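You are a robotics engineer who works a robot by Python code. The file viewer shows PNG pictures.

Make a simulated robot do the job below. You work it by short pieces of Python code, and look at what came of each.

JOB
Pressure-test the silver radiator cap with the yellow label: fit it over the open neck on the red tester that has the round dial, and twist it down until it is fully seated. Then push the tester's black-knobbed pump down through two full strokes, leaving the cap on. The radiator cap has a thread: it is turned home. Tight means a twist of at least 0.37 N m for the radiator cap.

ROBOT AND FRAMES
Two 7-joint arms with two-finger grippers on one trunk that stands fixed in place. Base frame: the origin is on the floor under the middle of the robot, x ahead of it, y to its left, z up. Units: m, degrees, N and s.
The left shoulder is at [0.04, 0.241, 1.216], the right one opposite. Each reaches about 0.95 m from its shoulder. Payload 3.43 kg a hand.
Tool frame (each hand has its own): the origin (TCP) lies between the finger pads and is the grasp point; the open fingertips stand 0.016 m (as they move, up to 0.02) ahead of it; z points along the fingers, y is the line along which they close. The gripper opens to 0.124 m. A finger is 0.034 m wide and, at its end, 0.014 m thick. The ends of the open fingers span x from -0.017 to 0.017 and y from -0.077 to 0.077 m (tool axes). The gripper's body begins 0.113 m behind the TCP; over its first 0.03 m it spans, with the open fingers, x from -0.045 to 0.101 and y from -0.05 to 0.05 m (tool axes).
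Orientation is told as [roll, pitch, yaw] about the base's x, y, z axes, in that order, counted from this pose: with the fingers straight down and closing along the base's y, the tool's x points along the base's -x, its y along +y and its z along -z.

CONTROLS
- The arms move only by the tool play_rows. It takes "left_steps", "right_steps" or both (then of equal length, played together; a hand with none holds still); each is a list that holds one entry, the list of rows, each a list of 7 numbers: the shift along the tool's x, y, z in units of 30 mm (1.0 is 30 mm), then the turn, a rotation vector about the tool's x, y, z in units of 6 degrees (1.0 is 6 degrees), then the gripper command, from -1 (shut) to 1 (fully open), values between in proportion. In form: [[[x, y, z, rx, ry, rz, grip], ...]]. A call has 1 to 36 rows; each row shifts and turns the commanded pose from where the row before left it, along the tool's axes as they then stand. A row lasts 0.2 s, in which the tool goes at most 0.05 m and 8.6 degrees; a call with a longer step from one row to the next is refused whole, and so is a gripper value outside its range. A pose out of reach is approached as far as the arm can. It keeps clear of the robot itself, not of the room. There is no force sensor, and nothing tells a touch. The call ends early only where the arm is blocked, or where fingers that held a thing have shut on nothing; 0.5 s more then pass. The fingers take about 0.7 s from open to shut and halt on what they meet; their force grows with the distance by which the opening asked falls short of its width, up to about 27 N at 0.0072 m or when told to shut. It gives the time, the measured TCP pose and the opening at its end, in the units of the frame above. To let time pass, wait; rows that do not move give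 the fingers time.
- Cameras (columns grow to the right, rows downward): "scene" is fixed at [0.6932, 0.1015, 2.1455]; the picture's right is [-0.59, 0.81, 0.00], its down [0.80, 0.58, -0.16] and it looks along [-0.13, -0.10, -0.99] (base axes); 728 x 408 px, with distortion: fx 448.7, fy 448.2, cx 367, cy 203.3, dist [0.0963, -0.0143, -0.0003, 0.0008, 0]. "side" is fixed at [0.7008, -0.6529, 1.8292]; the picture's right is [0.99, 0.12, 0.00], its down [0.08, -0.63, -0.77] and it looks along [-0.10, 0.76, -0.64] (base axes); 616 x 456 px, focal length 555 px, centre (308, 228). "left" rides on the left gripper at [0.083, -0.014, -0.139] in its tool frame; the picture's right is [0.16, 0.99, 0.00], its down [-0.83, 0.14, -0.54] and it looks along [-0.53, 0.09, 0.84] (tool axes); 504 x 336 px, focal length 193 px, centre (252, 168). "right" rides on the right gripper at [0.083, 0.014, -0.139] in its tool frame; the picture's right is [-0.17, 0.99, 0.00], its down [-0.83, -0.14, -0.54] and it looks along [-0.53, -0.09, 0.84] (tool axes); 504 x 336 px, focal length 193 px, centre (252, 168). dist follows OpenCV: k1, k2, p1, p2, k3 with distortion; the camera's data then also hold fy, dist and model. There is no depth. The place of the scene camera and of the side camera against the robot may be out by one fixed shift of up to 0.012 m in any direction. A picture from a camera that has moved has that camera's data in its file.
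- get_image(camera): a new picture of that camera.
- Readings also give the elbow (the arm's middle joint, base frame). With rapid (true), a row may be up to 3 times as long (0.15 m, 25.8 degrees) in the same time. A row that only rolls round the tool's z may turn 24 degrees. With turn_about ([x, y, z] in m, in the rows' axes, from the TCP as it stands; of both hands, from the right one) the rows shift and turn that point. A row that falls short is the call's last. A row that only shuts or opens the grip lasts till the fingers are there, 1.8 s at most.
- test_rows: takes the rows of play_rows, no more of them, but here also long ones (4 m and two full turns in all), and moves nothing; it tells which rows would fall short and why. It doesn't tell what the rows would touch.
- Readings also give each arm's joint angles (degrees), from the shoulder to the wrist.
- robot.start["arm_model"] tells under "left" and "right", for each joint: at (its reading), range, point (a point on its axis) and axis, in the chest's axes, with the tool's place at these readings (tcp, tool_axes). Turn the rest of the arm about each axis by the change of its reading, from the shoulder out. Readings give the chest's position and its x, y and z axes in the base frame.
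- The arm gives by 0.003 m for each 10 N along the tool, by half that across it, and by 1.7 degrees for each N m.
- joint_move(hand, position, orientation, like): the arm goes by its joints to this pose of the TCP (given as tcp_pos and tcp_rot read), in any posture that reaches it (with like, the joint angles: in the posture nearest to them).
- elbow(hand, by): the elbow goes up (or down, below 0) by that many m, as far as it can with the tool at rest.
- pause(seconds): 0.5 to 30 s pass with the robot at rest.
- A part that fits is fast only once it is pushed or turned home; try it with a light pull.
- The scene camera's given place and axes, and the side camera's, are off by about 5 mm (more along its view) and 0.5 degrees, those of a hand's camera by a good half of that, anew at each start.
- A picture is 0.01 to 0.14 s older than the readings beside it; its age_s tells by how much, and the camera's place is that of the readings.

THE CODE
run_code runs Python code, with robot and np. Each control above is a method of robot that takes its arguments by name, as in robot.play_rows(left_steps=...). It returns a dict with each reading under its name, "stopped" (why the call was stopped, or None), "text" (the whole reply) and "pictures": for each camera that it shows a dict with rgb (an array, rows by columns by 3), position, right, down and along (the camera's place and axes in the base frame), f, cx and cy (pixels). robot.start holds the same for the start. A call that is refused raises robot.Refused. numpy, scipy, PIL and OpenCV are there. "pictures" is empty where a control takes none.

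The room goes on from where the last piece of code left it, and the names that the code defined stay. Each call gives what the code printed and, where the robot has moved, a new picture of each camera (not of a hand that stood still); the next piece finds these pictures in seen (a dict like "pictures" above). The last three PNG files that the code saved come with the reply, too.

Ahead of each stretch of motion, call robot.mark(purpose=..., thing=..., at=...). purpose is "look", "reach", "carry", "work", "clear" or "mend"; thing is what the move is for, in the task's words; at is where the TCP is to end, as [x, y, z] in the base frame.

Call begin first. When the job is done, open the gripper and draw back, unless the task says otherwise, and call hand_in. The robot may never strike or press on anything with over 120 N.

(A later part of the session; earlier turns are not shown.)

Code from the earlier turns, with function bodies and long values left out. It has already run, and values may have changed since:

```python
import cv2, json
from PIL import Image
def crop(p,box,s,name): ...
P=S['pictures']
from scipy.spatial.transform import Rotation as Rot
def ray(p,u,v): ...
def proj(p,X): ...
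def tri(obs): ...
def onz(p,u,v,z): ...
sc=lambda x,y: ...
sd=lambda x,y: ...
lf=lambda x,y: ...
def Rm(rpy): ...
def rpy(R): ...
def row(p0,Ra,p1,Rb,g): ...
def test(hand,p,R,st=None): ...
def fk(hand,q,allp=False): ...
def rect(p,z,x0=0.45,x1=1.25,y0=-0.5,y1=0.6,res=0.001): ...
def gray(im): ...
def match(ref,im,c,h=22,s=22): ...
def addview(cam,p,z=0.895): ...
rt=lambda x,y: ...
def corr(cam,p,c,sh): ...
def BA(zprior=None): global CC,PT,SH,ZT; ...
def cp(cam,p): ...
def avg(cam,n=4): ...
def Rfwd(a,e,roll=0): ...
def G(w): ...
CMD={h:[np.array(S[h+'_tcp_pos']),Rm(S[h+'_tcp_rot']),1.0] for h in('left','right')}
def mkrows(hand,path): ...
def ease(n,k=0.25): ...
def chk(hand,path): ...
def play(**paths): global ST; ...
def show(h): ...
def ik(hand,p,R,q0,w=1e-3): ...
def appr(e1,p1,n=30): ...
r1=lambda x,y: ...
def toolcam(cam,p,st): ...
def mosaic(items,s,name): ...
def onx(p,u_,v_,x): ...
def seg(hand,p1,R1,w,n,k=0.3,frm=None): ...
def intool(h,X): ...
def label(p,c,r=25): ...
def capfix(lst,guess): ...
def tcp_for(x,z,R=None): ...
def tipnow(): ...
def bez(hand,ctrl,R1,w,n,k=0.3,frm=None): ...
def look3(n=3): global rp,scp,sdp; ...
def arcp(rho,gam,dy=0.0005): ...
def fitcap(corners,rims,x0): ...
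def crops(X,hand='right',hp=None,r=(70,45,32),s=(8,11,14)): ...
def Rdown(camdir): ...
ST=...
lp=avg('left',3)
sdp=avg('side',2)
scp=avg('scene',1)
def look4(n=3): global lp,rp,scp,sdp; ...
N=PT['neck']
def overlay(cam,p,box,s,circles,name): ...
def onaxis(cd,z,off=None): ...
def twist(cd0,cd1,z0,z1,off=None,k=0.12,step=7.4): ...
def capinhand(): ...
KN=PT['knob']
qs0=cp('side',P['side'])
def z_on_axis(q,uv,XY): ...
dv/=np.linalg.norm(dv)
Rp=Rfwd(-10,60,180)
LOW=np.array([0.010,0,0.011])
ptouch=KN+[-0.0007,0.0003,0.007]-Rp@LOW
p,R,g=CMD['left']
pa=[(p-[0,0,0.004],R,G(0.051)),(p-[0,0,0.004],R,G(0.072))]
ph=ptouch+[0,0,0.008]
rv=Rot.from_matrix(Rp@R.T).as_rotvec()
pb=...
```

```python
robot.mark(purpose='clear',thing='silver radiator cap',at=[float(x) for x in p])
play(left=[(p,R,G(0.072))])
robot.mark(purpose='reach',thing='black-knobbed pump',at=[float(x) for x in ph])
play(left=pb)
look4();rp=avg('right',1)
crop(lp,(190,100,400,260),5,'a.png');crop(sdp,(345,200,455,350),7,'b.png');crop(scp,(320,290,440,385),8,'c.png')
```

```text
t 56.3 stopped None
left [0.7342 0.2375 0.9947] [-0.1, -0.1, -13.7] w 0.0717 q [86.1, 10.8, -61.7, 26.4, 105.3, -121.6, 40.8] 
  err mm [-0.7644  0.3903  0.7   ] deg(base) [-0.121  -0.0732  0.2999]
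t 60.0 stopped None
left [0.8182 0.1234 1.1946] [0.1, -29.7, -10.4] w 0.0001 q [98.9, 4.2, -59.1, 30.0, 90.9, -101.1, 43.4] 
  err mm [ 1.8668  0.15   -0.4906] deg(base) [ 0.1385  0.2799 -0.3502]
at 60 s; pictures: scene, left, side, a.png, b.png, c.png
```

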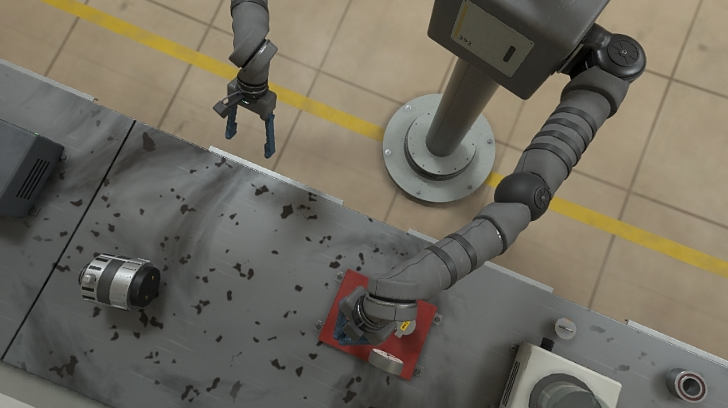

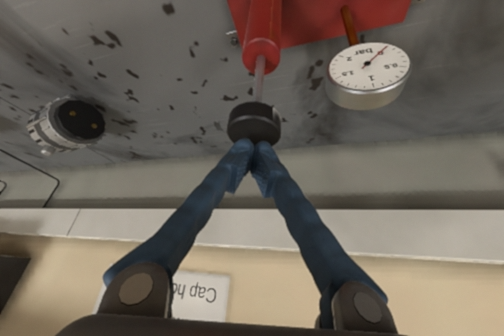

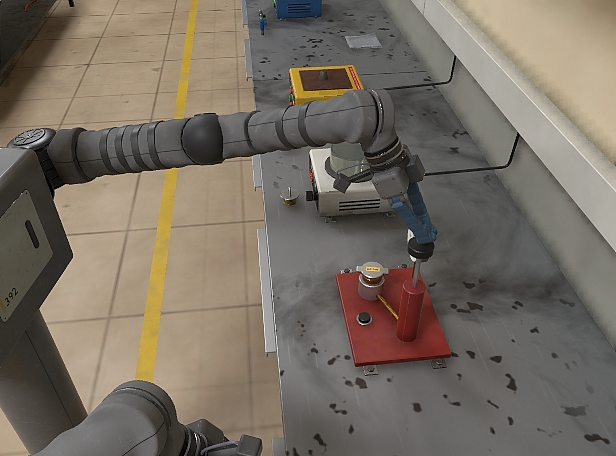

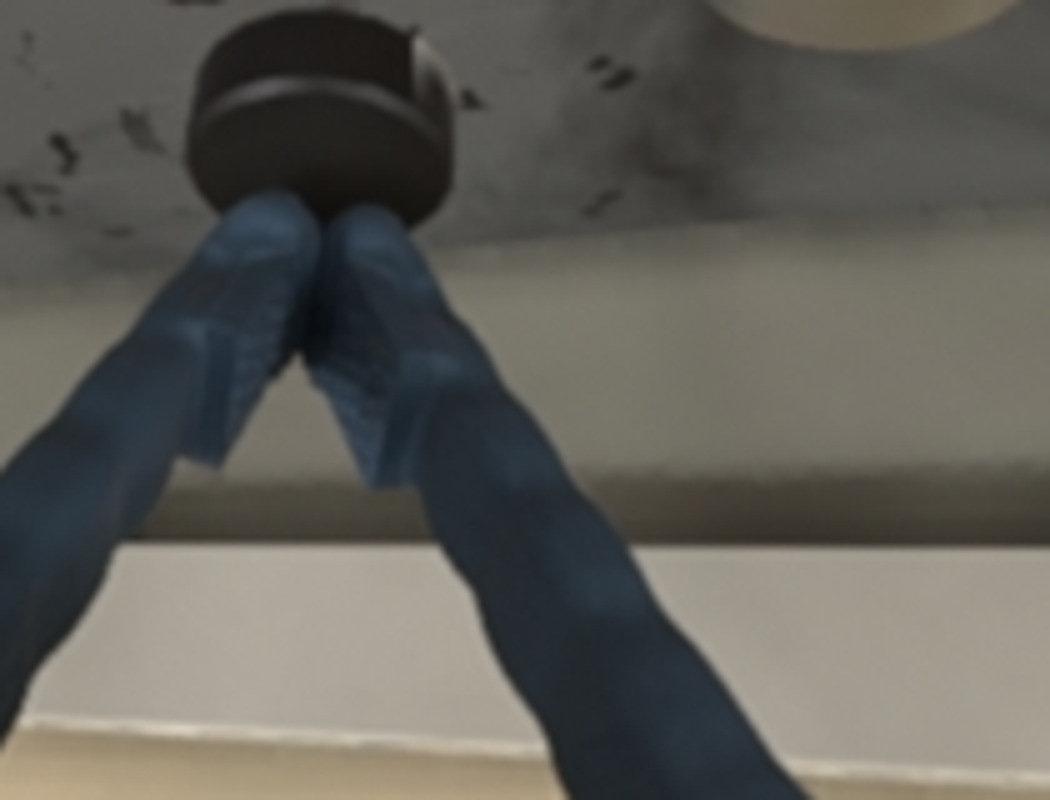

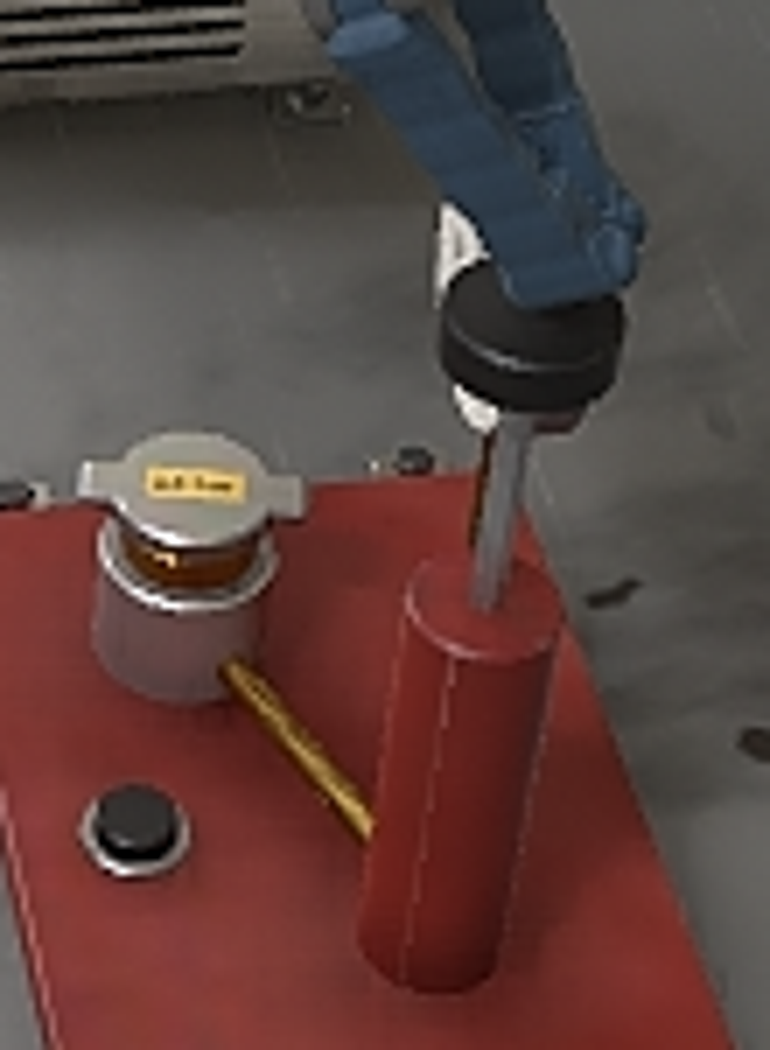

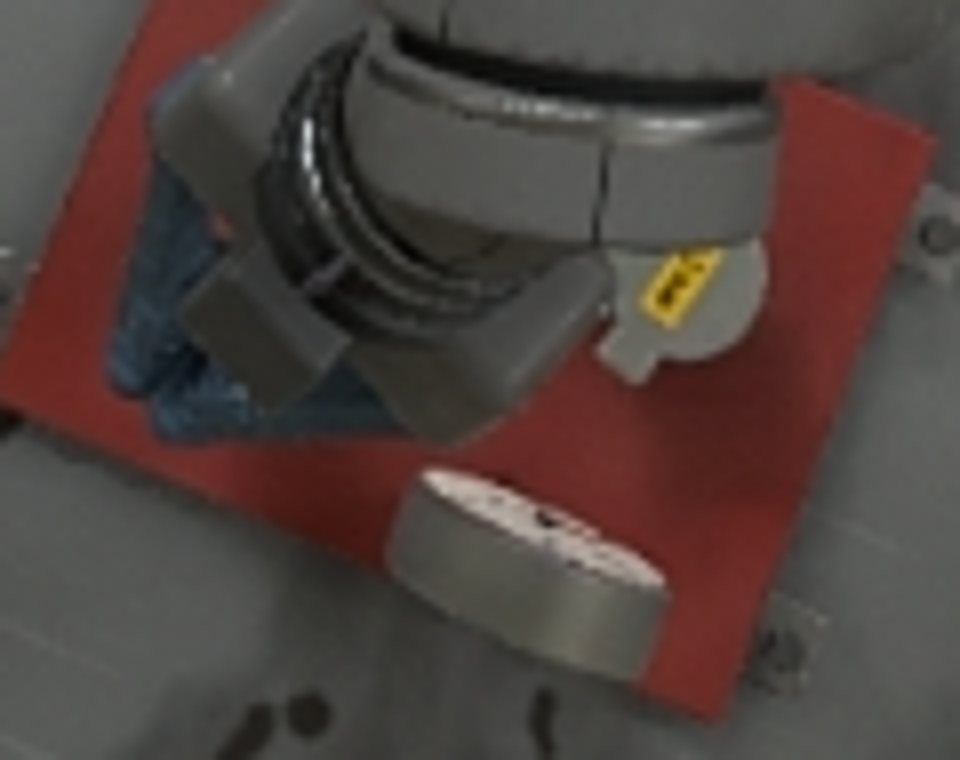

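```python
def push(d,n): 
    play(left=seg('left',ptouch-[0,0,d],Rp,None,n));print('depth mm',round((ptouch[2]-ST['left_tcp_pos'][2])*1e3,1))
def pumpview():
    look4(2);c=proj(cp('left',lp),[0.812,0.235,1.071])[0].round().astype(int)
    Image.fromarray(lp['rgb']).crop((c[0]-70,c[1]-55,c[0]+70,c[1]+55)).resize((840,660),Image.BICUBIC).rotate(180).save('a.png');crop(sdp,(345,215,455,350),7,'b.png')
robot.mark(purpose='work',thing='black-knobbed pump',at=[float(x) for x in ptouch-[0,0,.06]])
push(0.060,7);pumpview()
```

```text
t 61.7 stopped None
left [0.8157 0.1229 1.1357] [0.2, -30.2, -10.3] w 0.0001 q [91.3, 9.1, -59.8, 41.9, 88.0, -98.7, 47.8] 
  err mm [-0.6332 -0.35    8.6094] deg(base) [ 0.1351 -0.2274 -0.1997]
depth mm 51.4
at 62 s; pictures: scene, left, side, a.png, b.png
```

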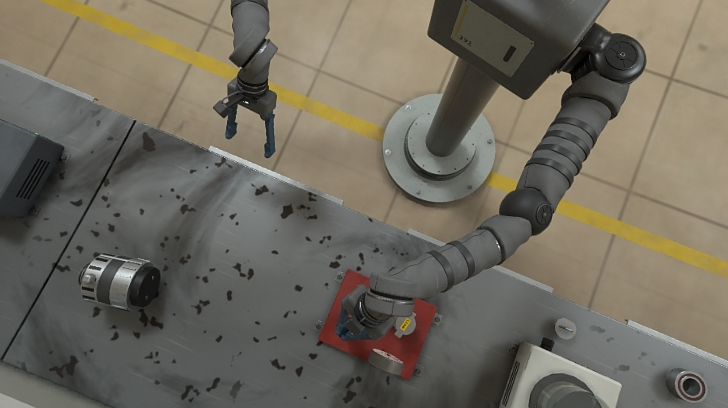

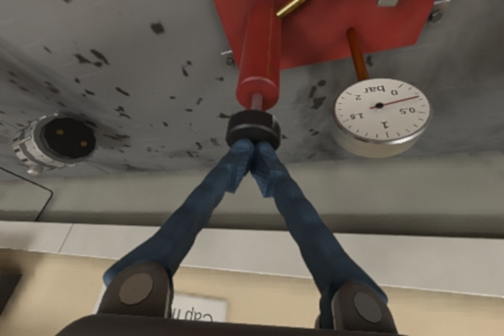

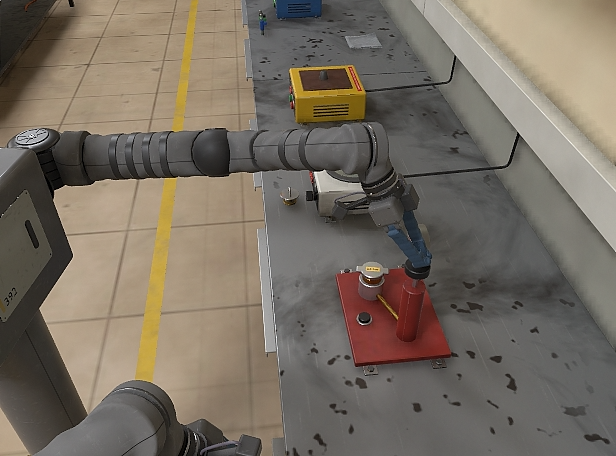

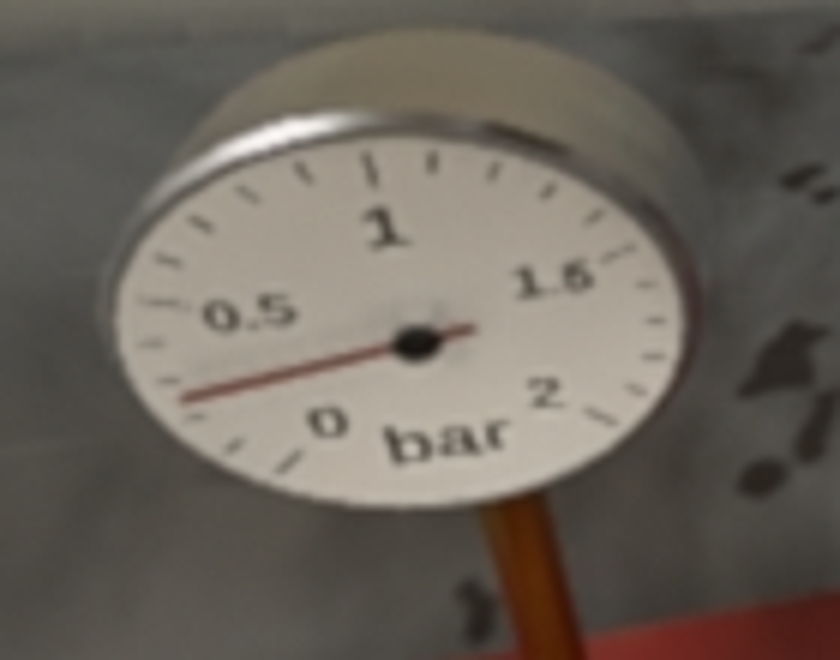

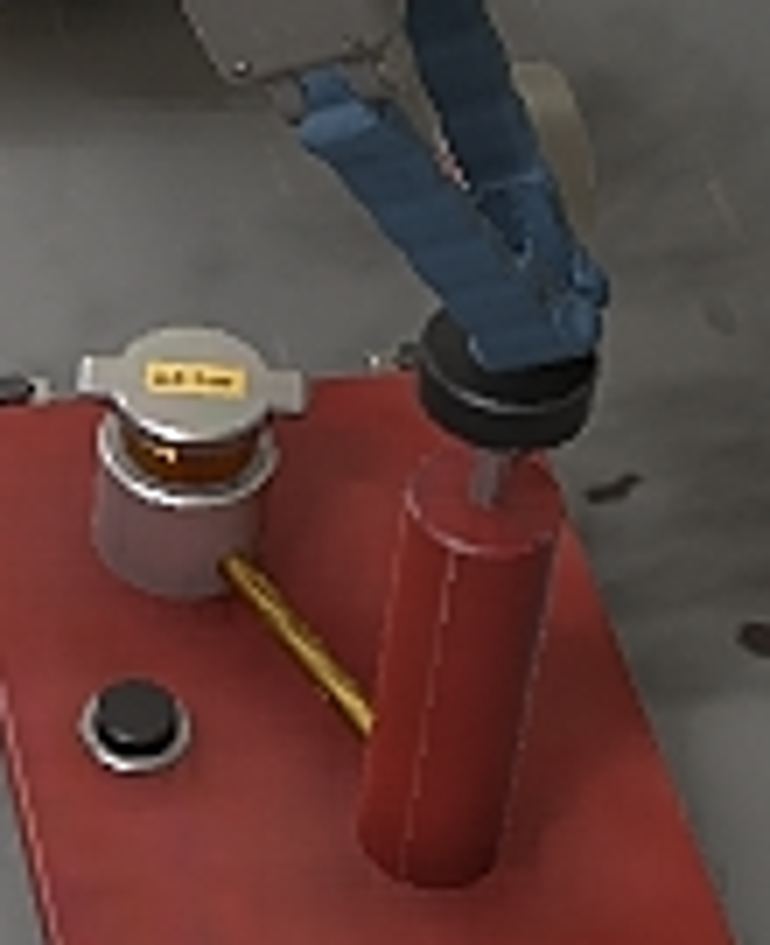

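```python
robot.mark(purpose='work',thing='black-knobbed pump',at=[float(x) for x in ptouch-[0,0,.07]])
push(0.070,2);pumpview()
```

```text
t 62.4 stopped None
left [0.8158 0.1241 1.1274] [0.2, -30.2, -10.3] w 0.0001 q [90.5, 9.4, -59.9, 42.6, 87.5, -98.1, 47.9] 
  err mm [-0.5332  0.85   10.3094] deg(base) [ 0.1351 -0.2274 -0.1997]
depth mm 59.7
at 62 s; pictures: scene, left, side, a.png, b.png
```

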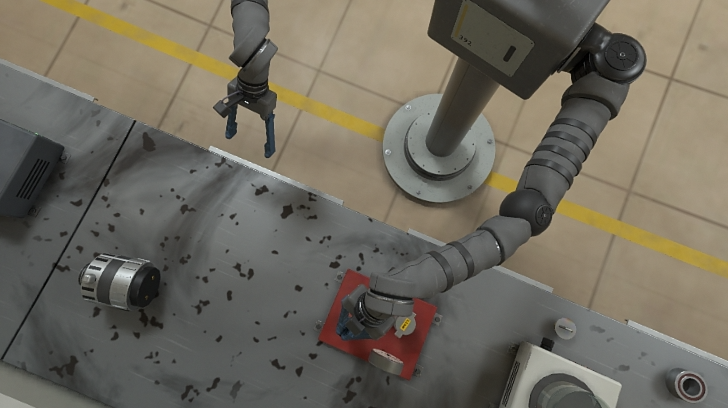

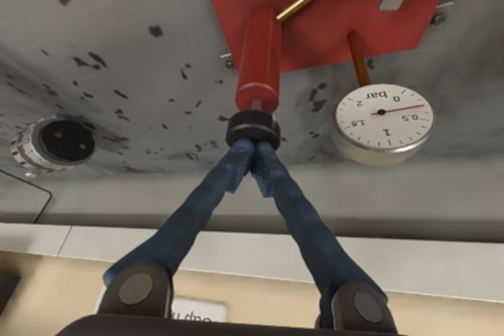

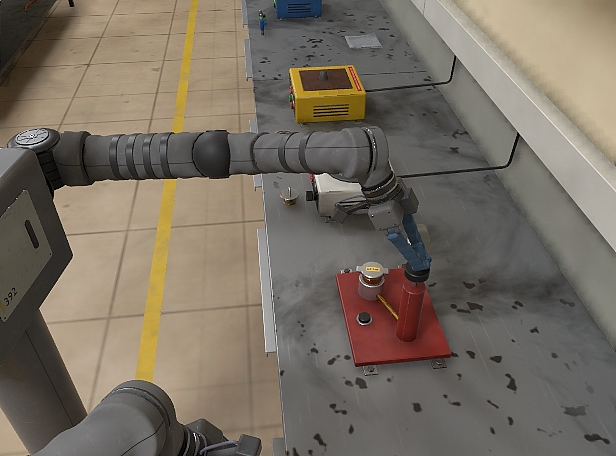

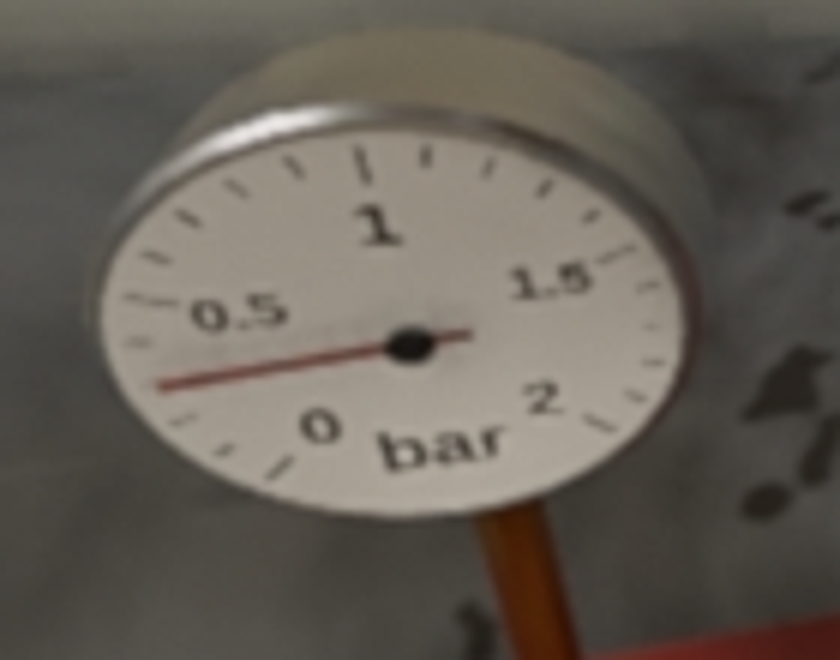

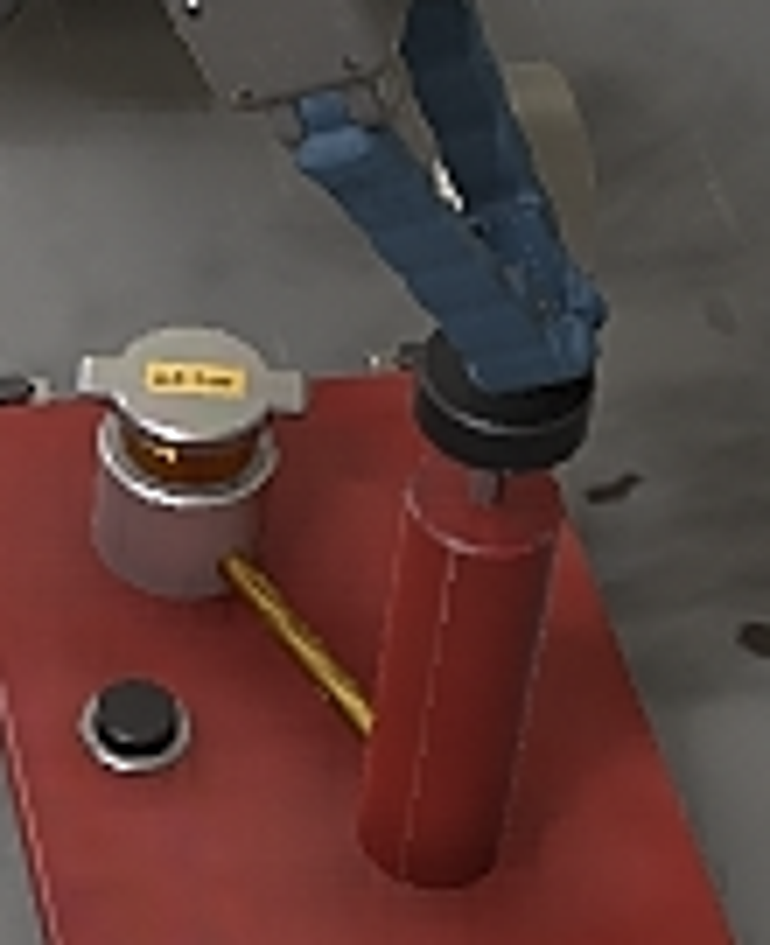

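```python
robot.mark(purpose='work',thing='black-knobbed pump',at=[float(x) for x in ptouch-[0,0,.082]])
d=0.070;last=59.7
while True:
    d+=0.012 if d<0.075 else 0.009
    push(d,2);now=(ptouch[2]-ST['left_tcp_pos'][2])*1e3;err=d*1e3-now
    if err>10.3+0.2*(now-59.7)+2.0 or ST['stopped'] or d>0.105: break
    last=now
print(d);pumpview()
```

```text
t 63.0 stopped None
left [0.8155 0.1242 1.1273] [0.1, -30.8, -10.3] w 0.0001 q [90.1, 9.9, -59.8, 43.8, 87.0, -97.6, 48.2] 
  err mm [-0.8332  0.95   22.2094] deg(base) [-0.0561 -0.8027 -0.2494]
depth mm 59.8
0.082
at 63 s; pictures: scene, side, a.png, b.png
```

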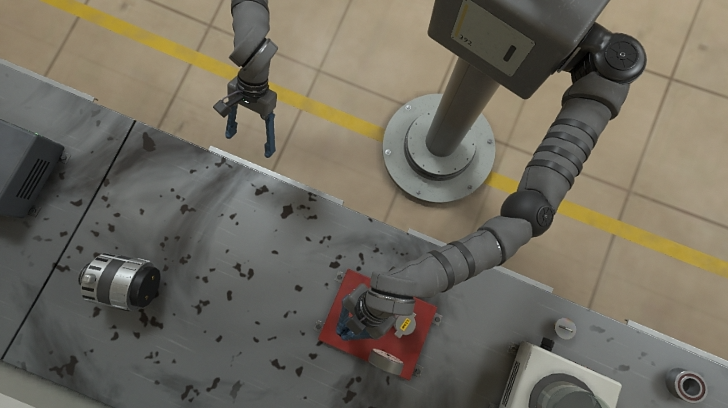

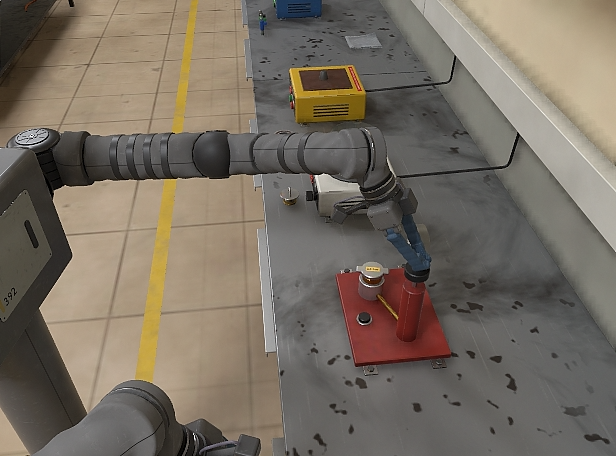

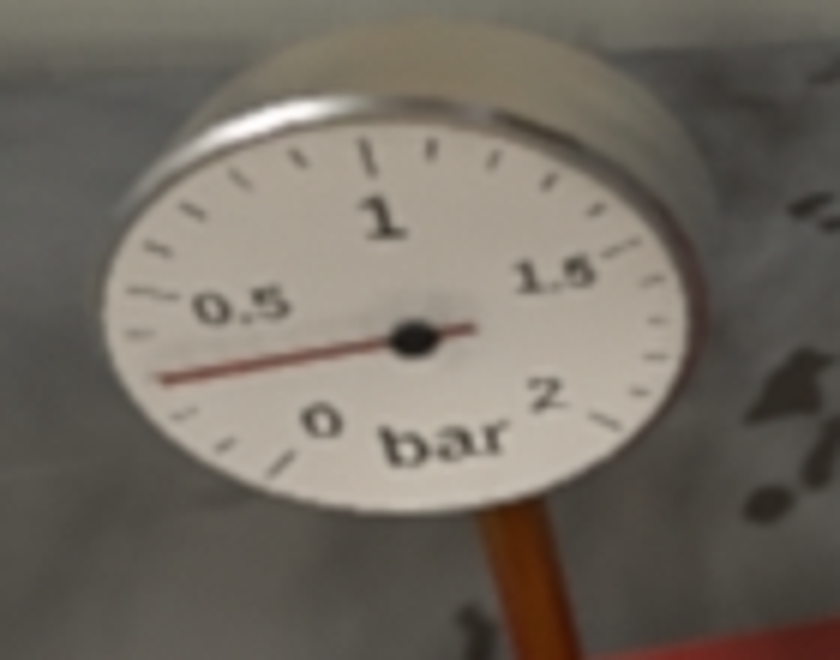

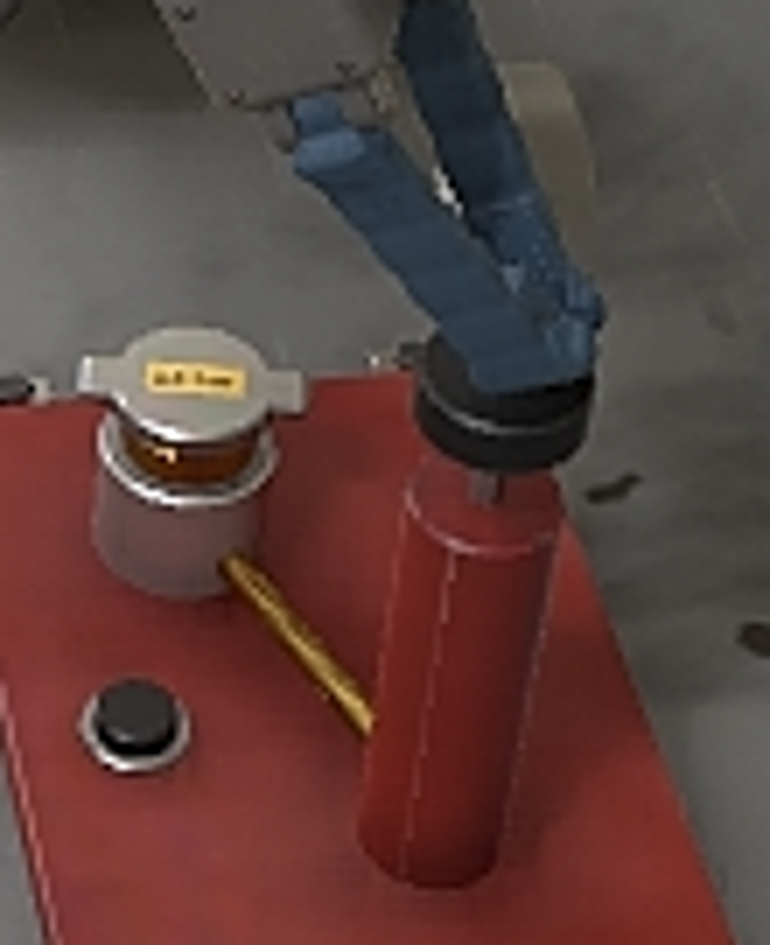

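```python
robot.mark(purpose='work',thing='black-knobbed pump',at=[float(x) for x in ptouch+[0,0,.005]])
push(-0.005,7);pumpview()
overlay('side',sdp,(385,215,455,300),10,[(KN,.024)],'b.png')
```

```text
t 64.8 stopped None
left [0.8161 0.1228 1.1919] [0.1, -29.8, -10.3] w 0.0001 q [97.9, 4.4, -57.0, 31.5, 89.2, -102.1, 44.3] 
  err mm [-0.2332 -0.45   -0.1906] deg(base) [ 0.1206  0.1816 -0.2502]
depth mm -4.8
at 65 s; pictures: scene, left, side, a.png, b.png
```

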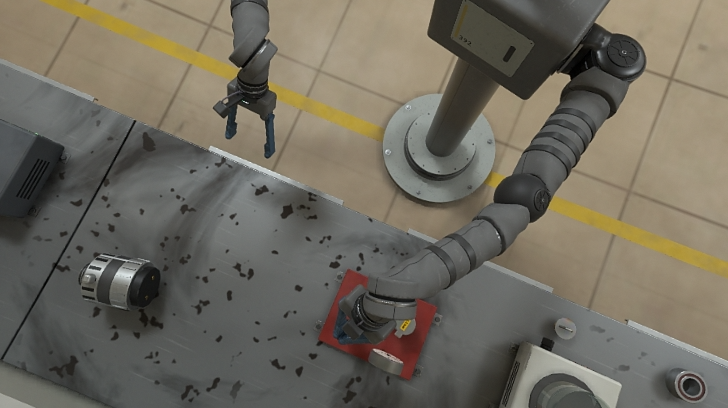

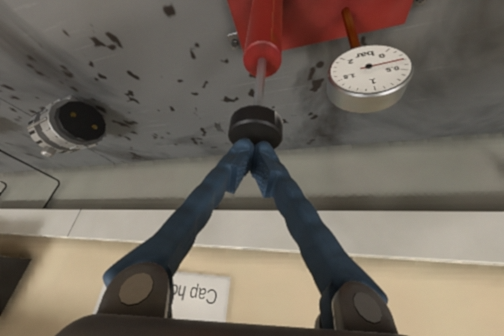

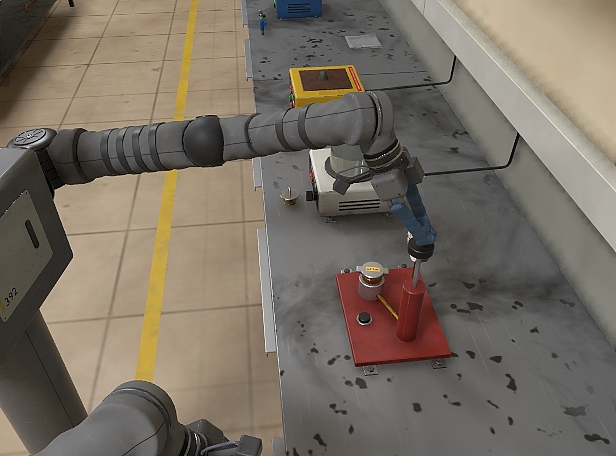

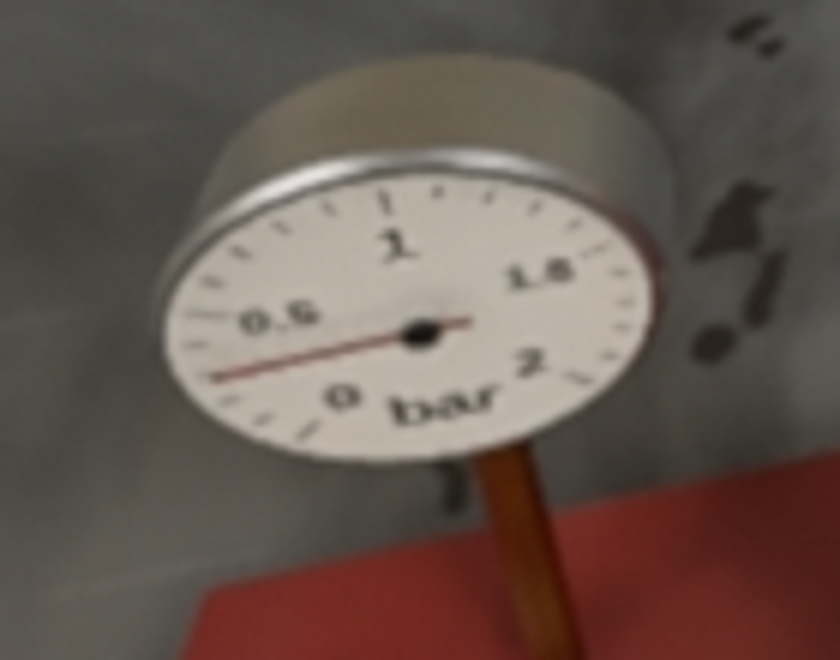

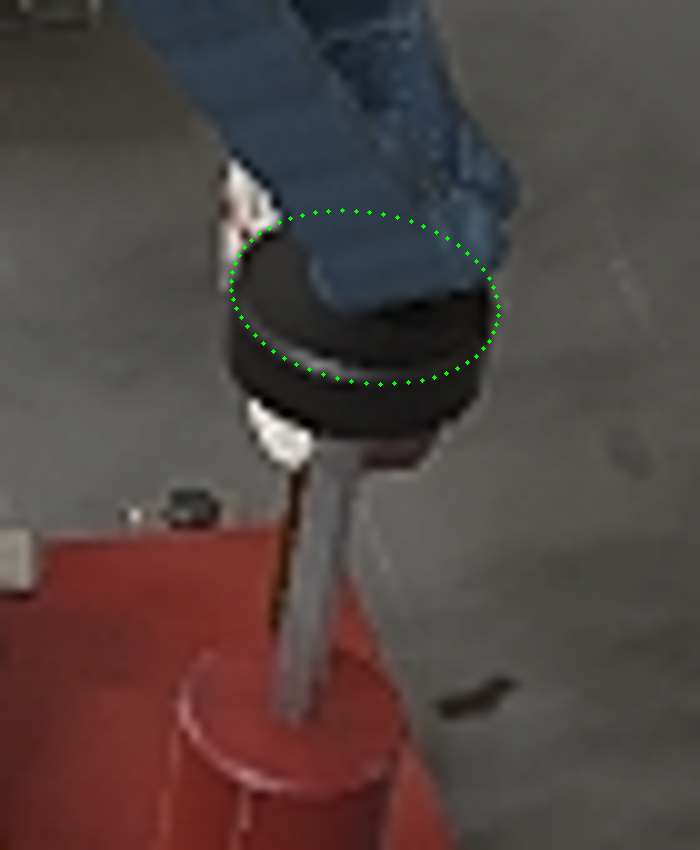

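```python
robot.mark(purpose='work',thing='black-knobbed pump',at=[float(x) for x in ptouch-[0,0,.06]])
push(0.074,9);pumpview()
```

```text
t 66.8 stopped None
left [0.8156 0.1224 1.1269] [0.0, -30.6, -10.1] w 0.0001 q [90.5, 9.8, -60.7, 43.5, 87.9, -97.4, 48.3] 
  err mm [-0.7332 -0.85   13.8094] deg(base) [-0.1047 -0.5908 -0.1   ]
depth mm 60.2
at 67 s; pictures: scene, left, side, a.png, b.png
```

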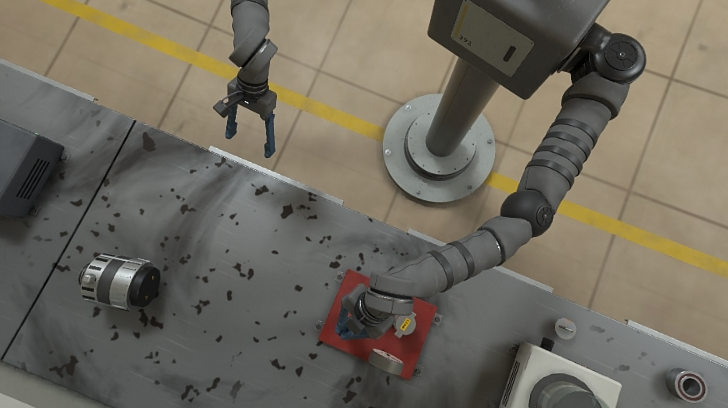

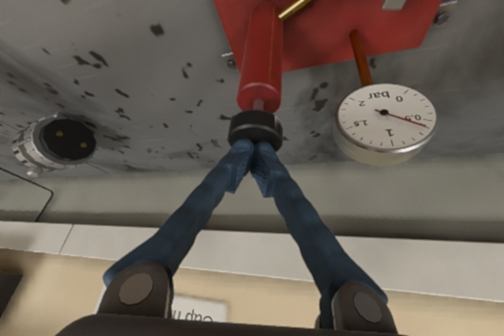

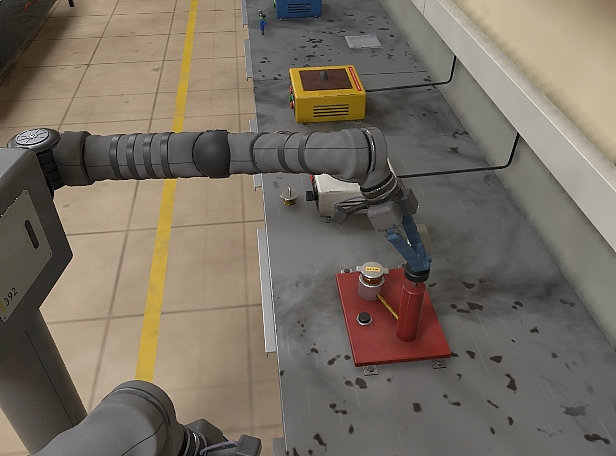

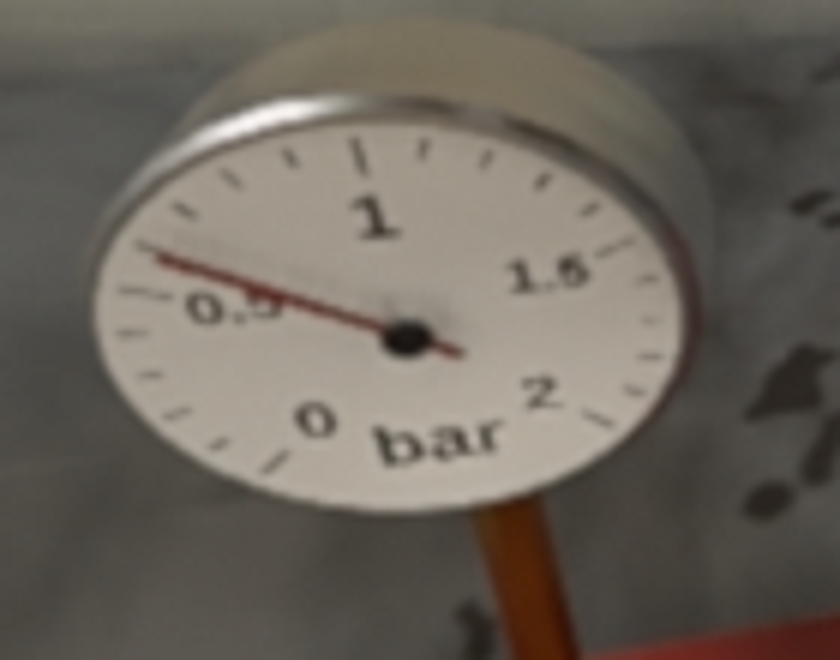

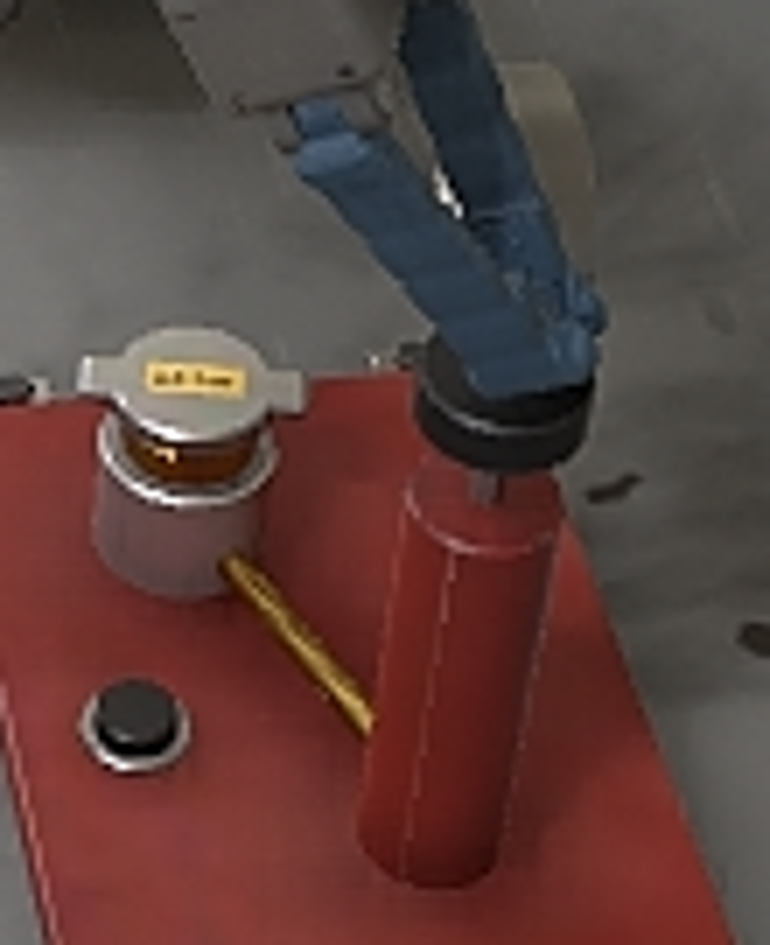

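```python
pa=[(ptouch-[0,0,d],Rp,-1.0) for d in (0.069,0.058,0.044,0.029,0.014,-0.001,-0.016)]
pe=np.array([0.63,0.20,1.27]);p=pa[-1][0];c1=p+[0,0,0.06]
ss=np.cumsum([1,1.1,1.1,1.1,1,.85,.6,.35,.15]);ss/=ss[-1]
pb=[((1-s)**2*p+2*s*(1-s)*c1+s*s*pe,Rp,min(1.0,-1+2.4*s)) for s in ss]
chk('left',pa+pb)
robot.mark(purpose='clear',thing='black-knobbed pump',at=pe.tolist())
play(left=pa+pb);pumpview()
df=lambda a,b:np.clip(np.abs(a['rgb'].astype(int)-b['rgb'])*3,0,255).astype(np.uint8)
Image.fromarray(np.hstack([df(scp,P['scene']),df(sdp,P['side'])[:408]])).save('c.png')
```

```text
max step 0.037553667599093024 1.6263063274699543e-15
every row is in reach
t 70.5 stopped None
left [0.629 0.199 1.27 ] [0.2, -30.1, -10.0] w 0.1234 q [101.3, 36.6, -62.2, 89.7, 123.9, -128.3, 85.5] 
  err mm [-1. -1.  0.] deg(base) [ 0.1531 -0.1285  0.1002]
at 71 s; pictures: scene, left, side, a.png, b.png, c.png
```

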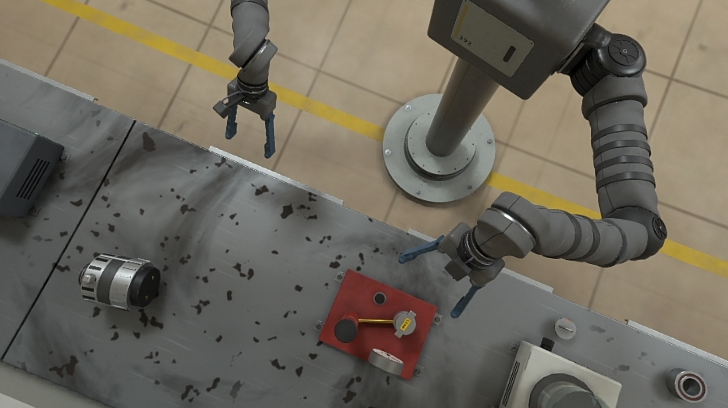

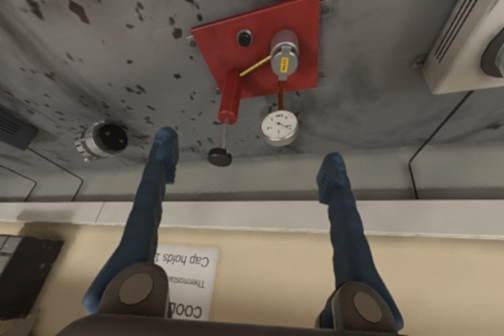

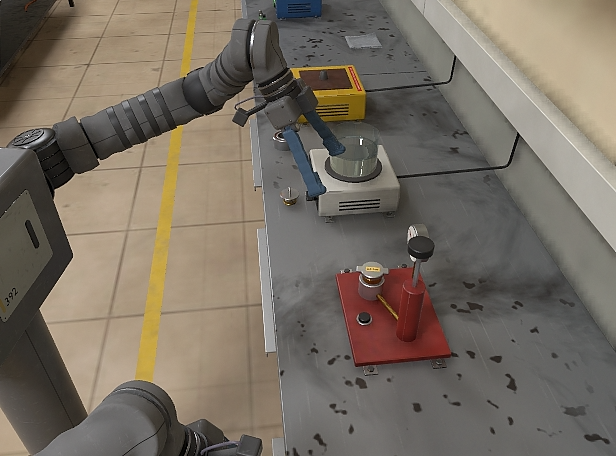

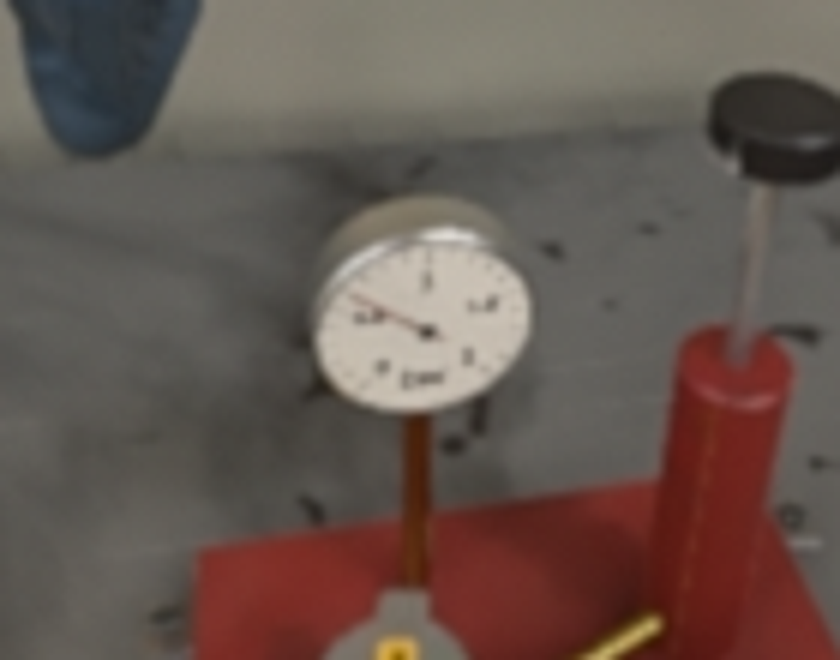

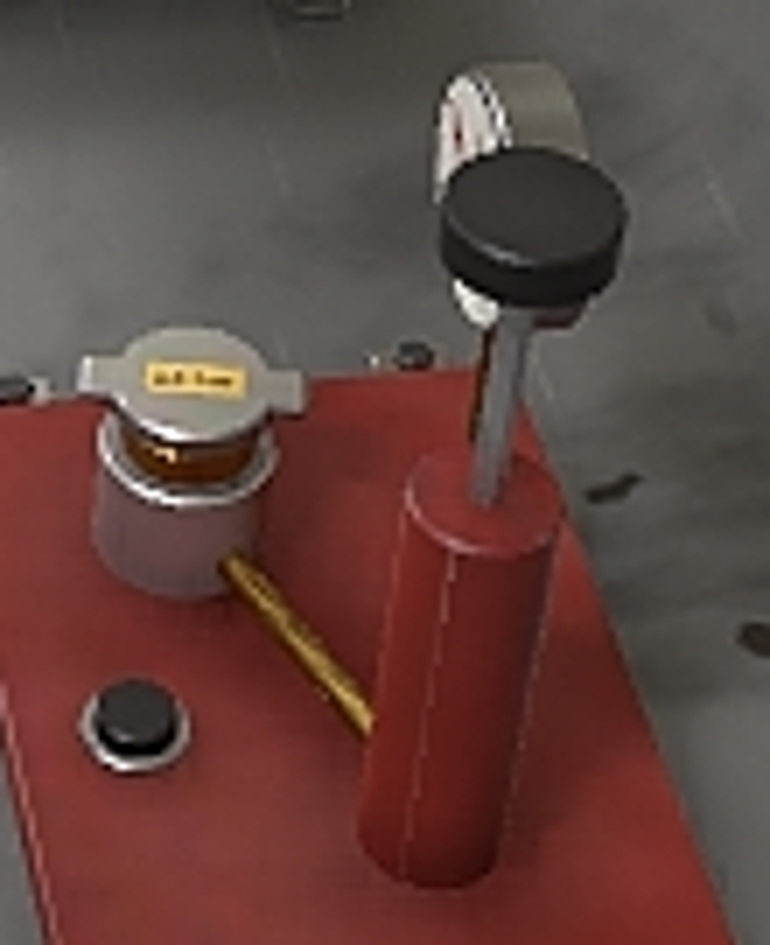

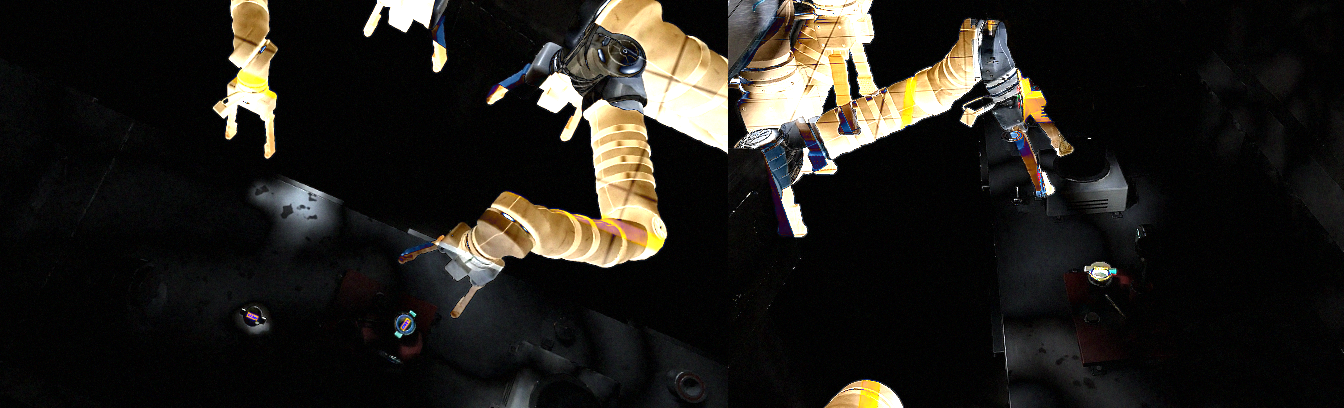

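Request:
hand_in()

```text
Handed in.
```

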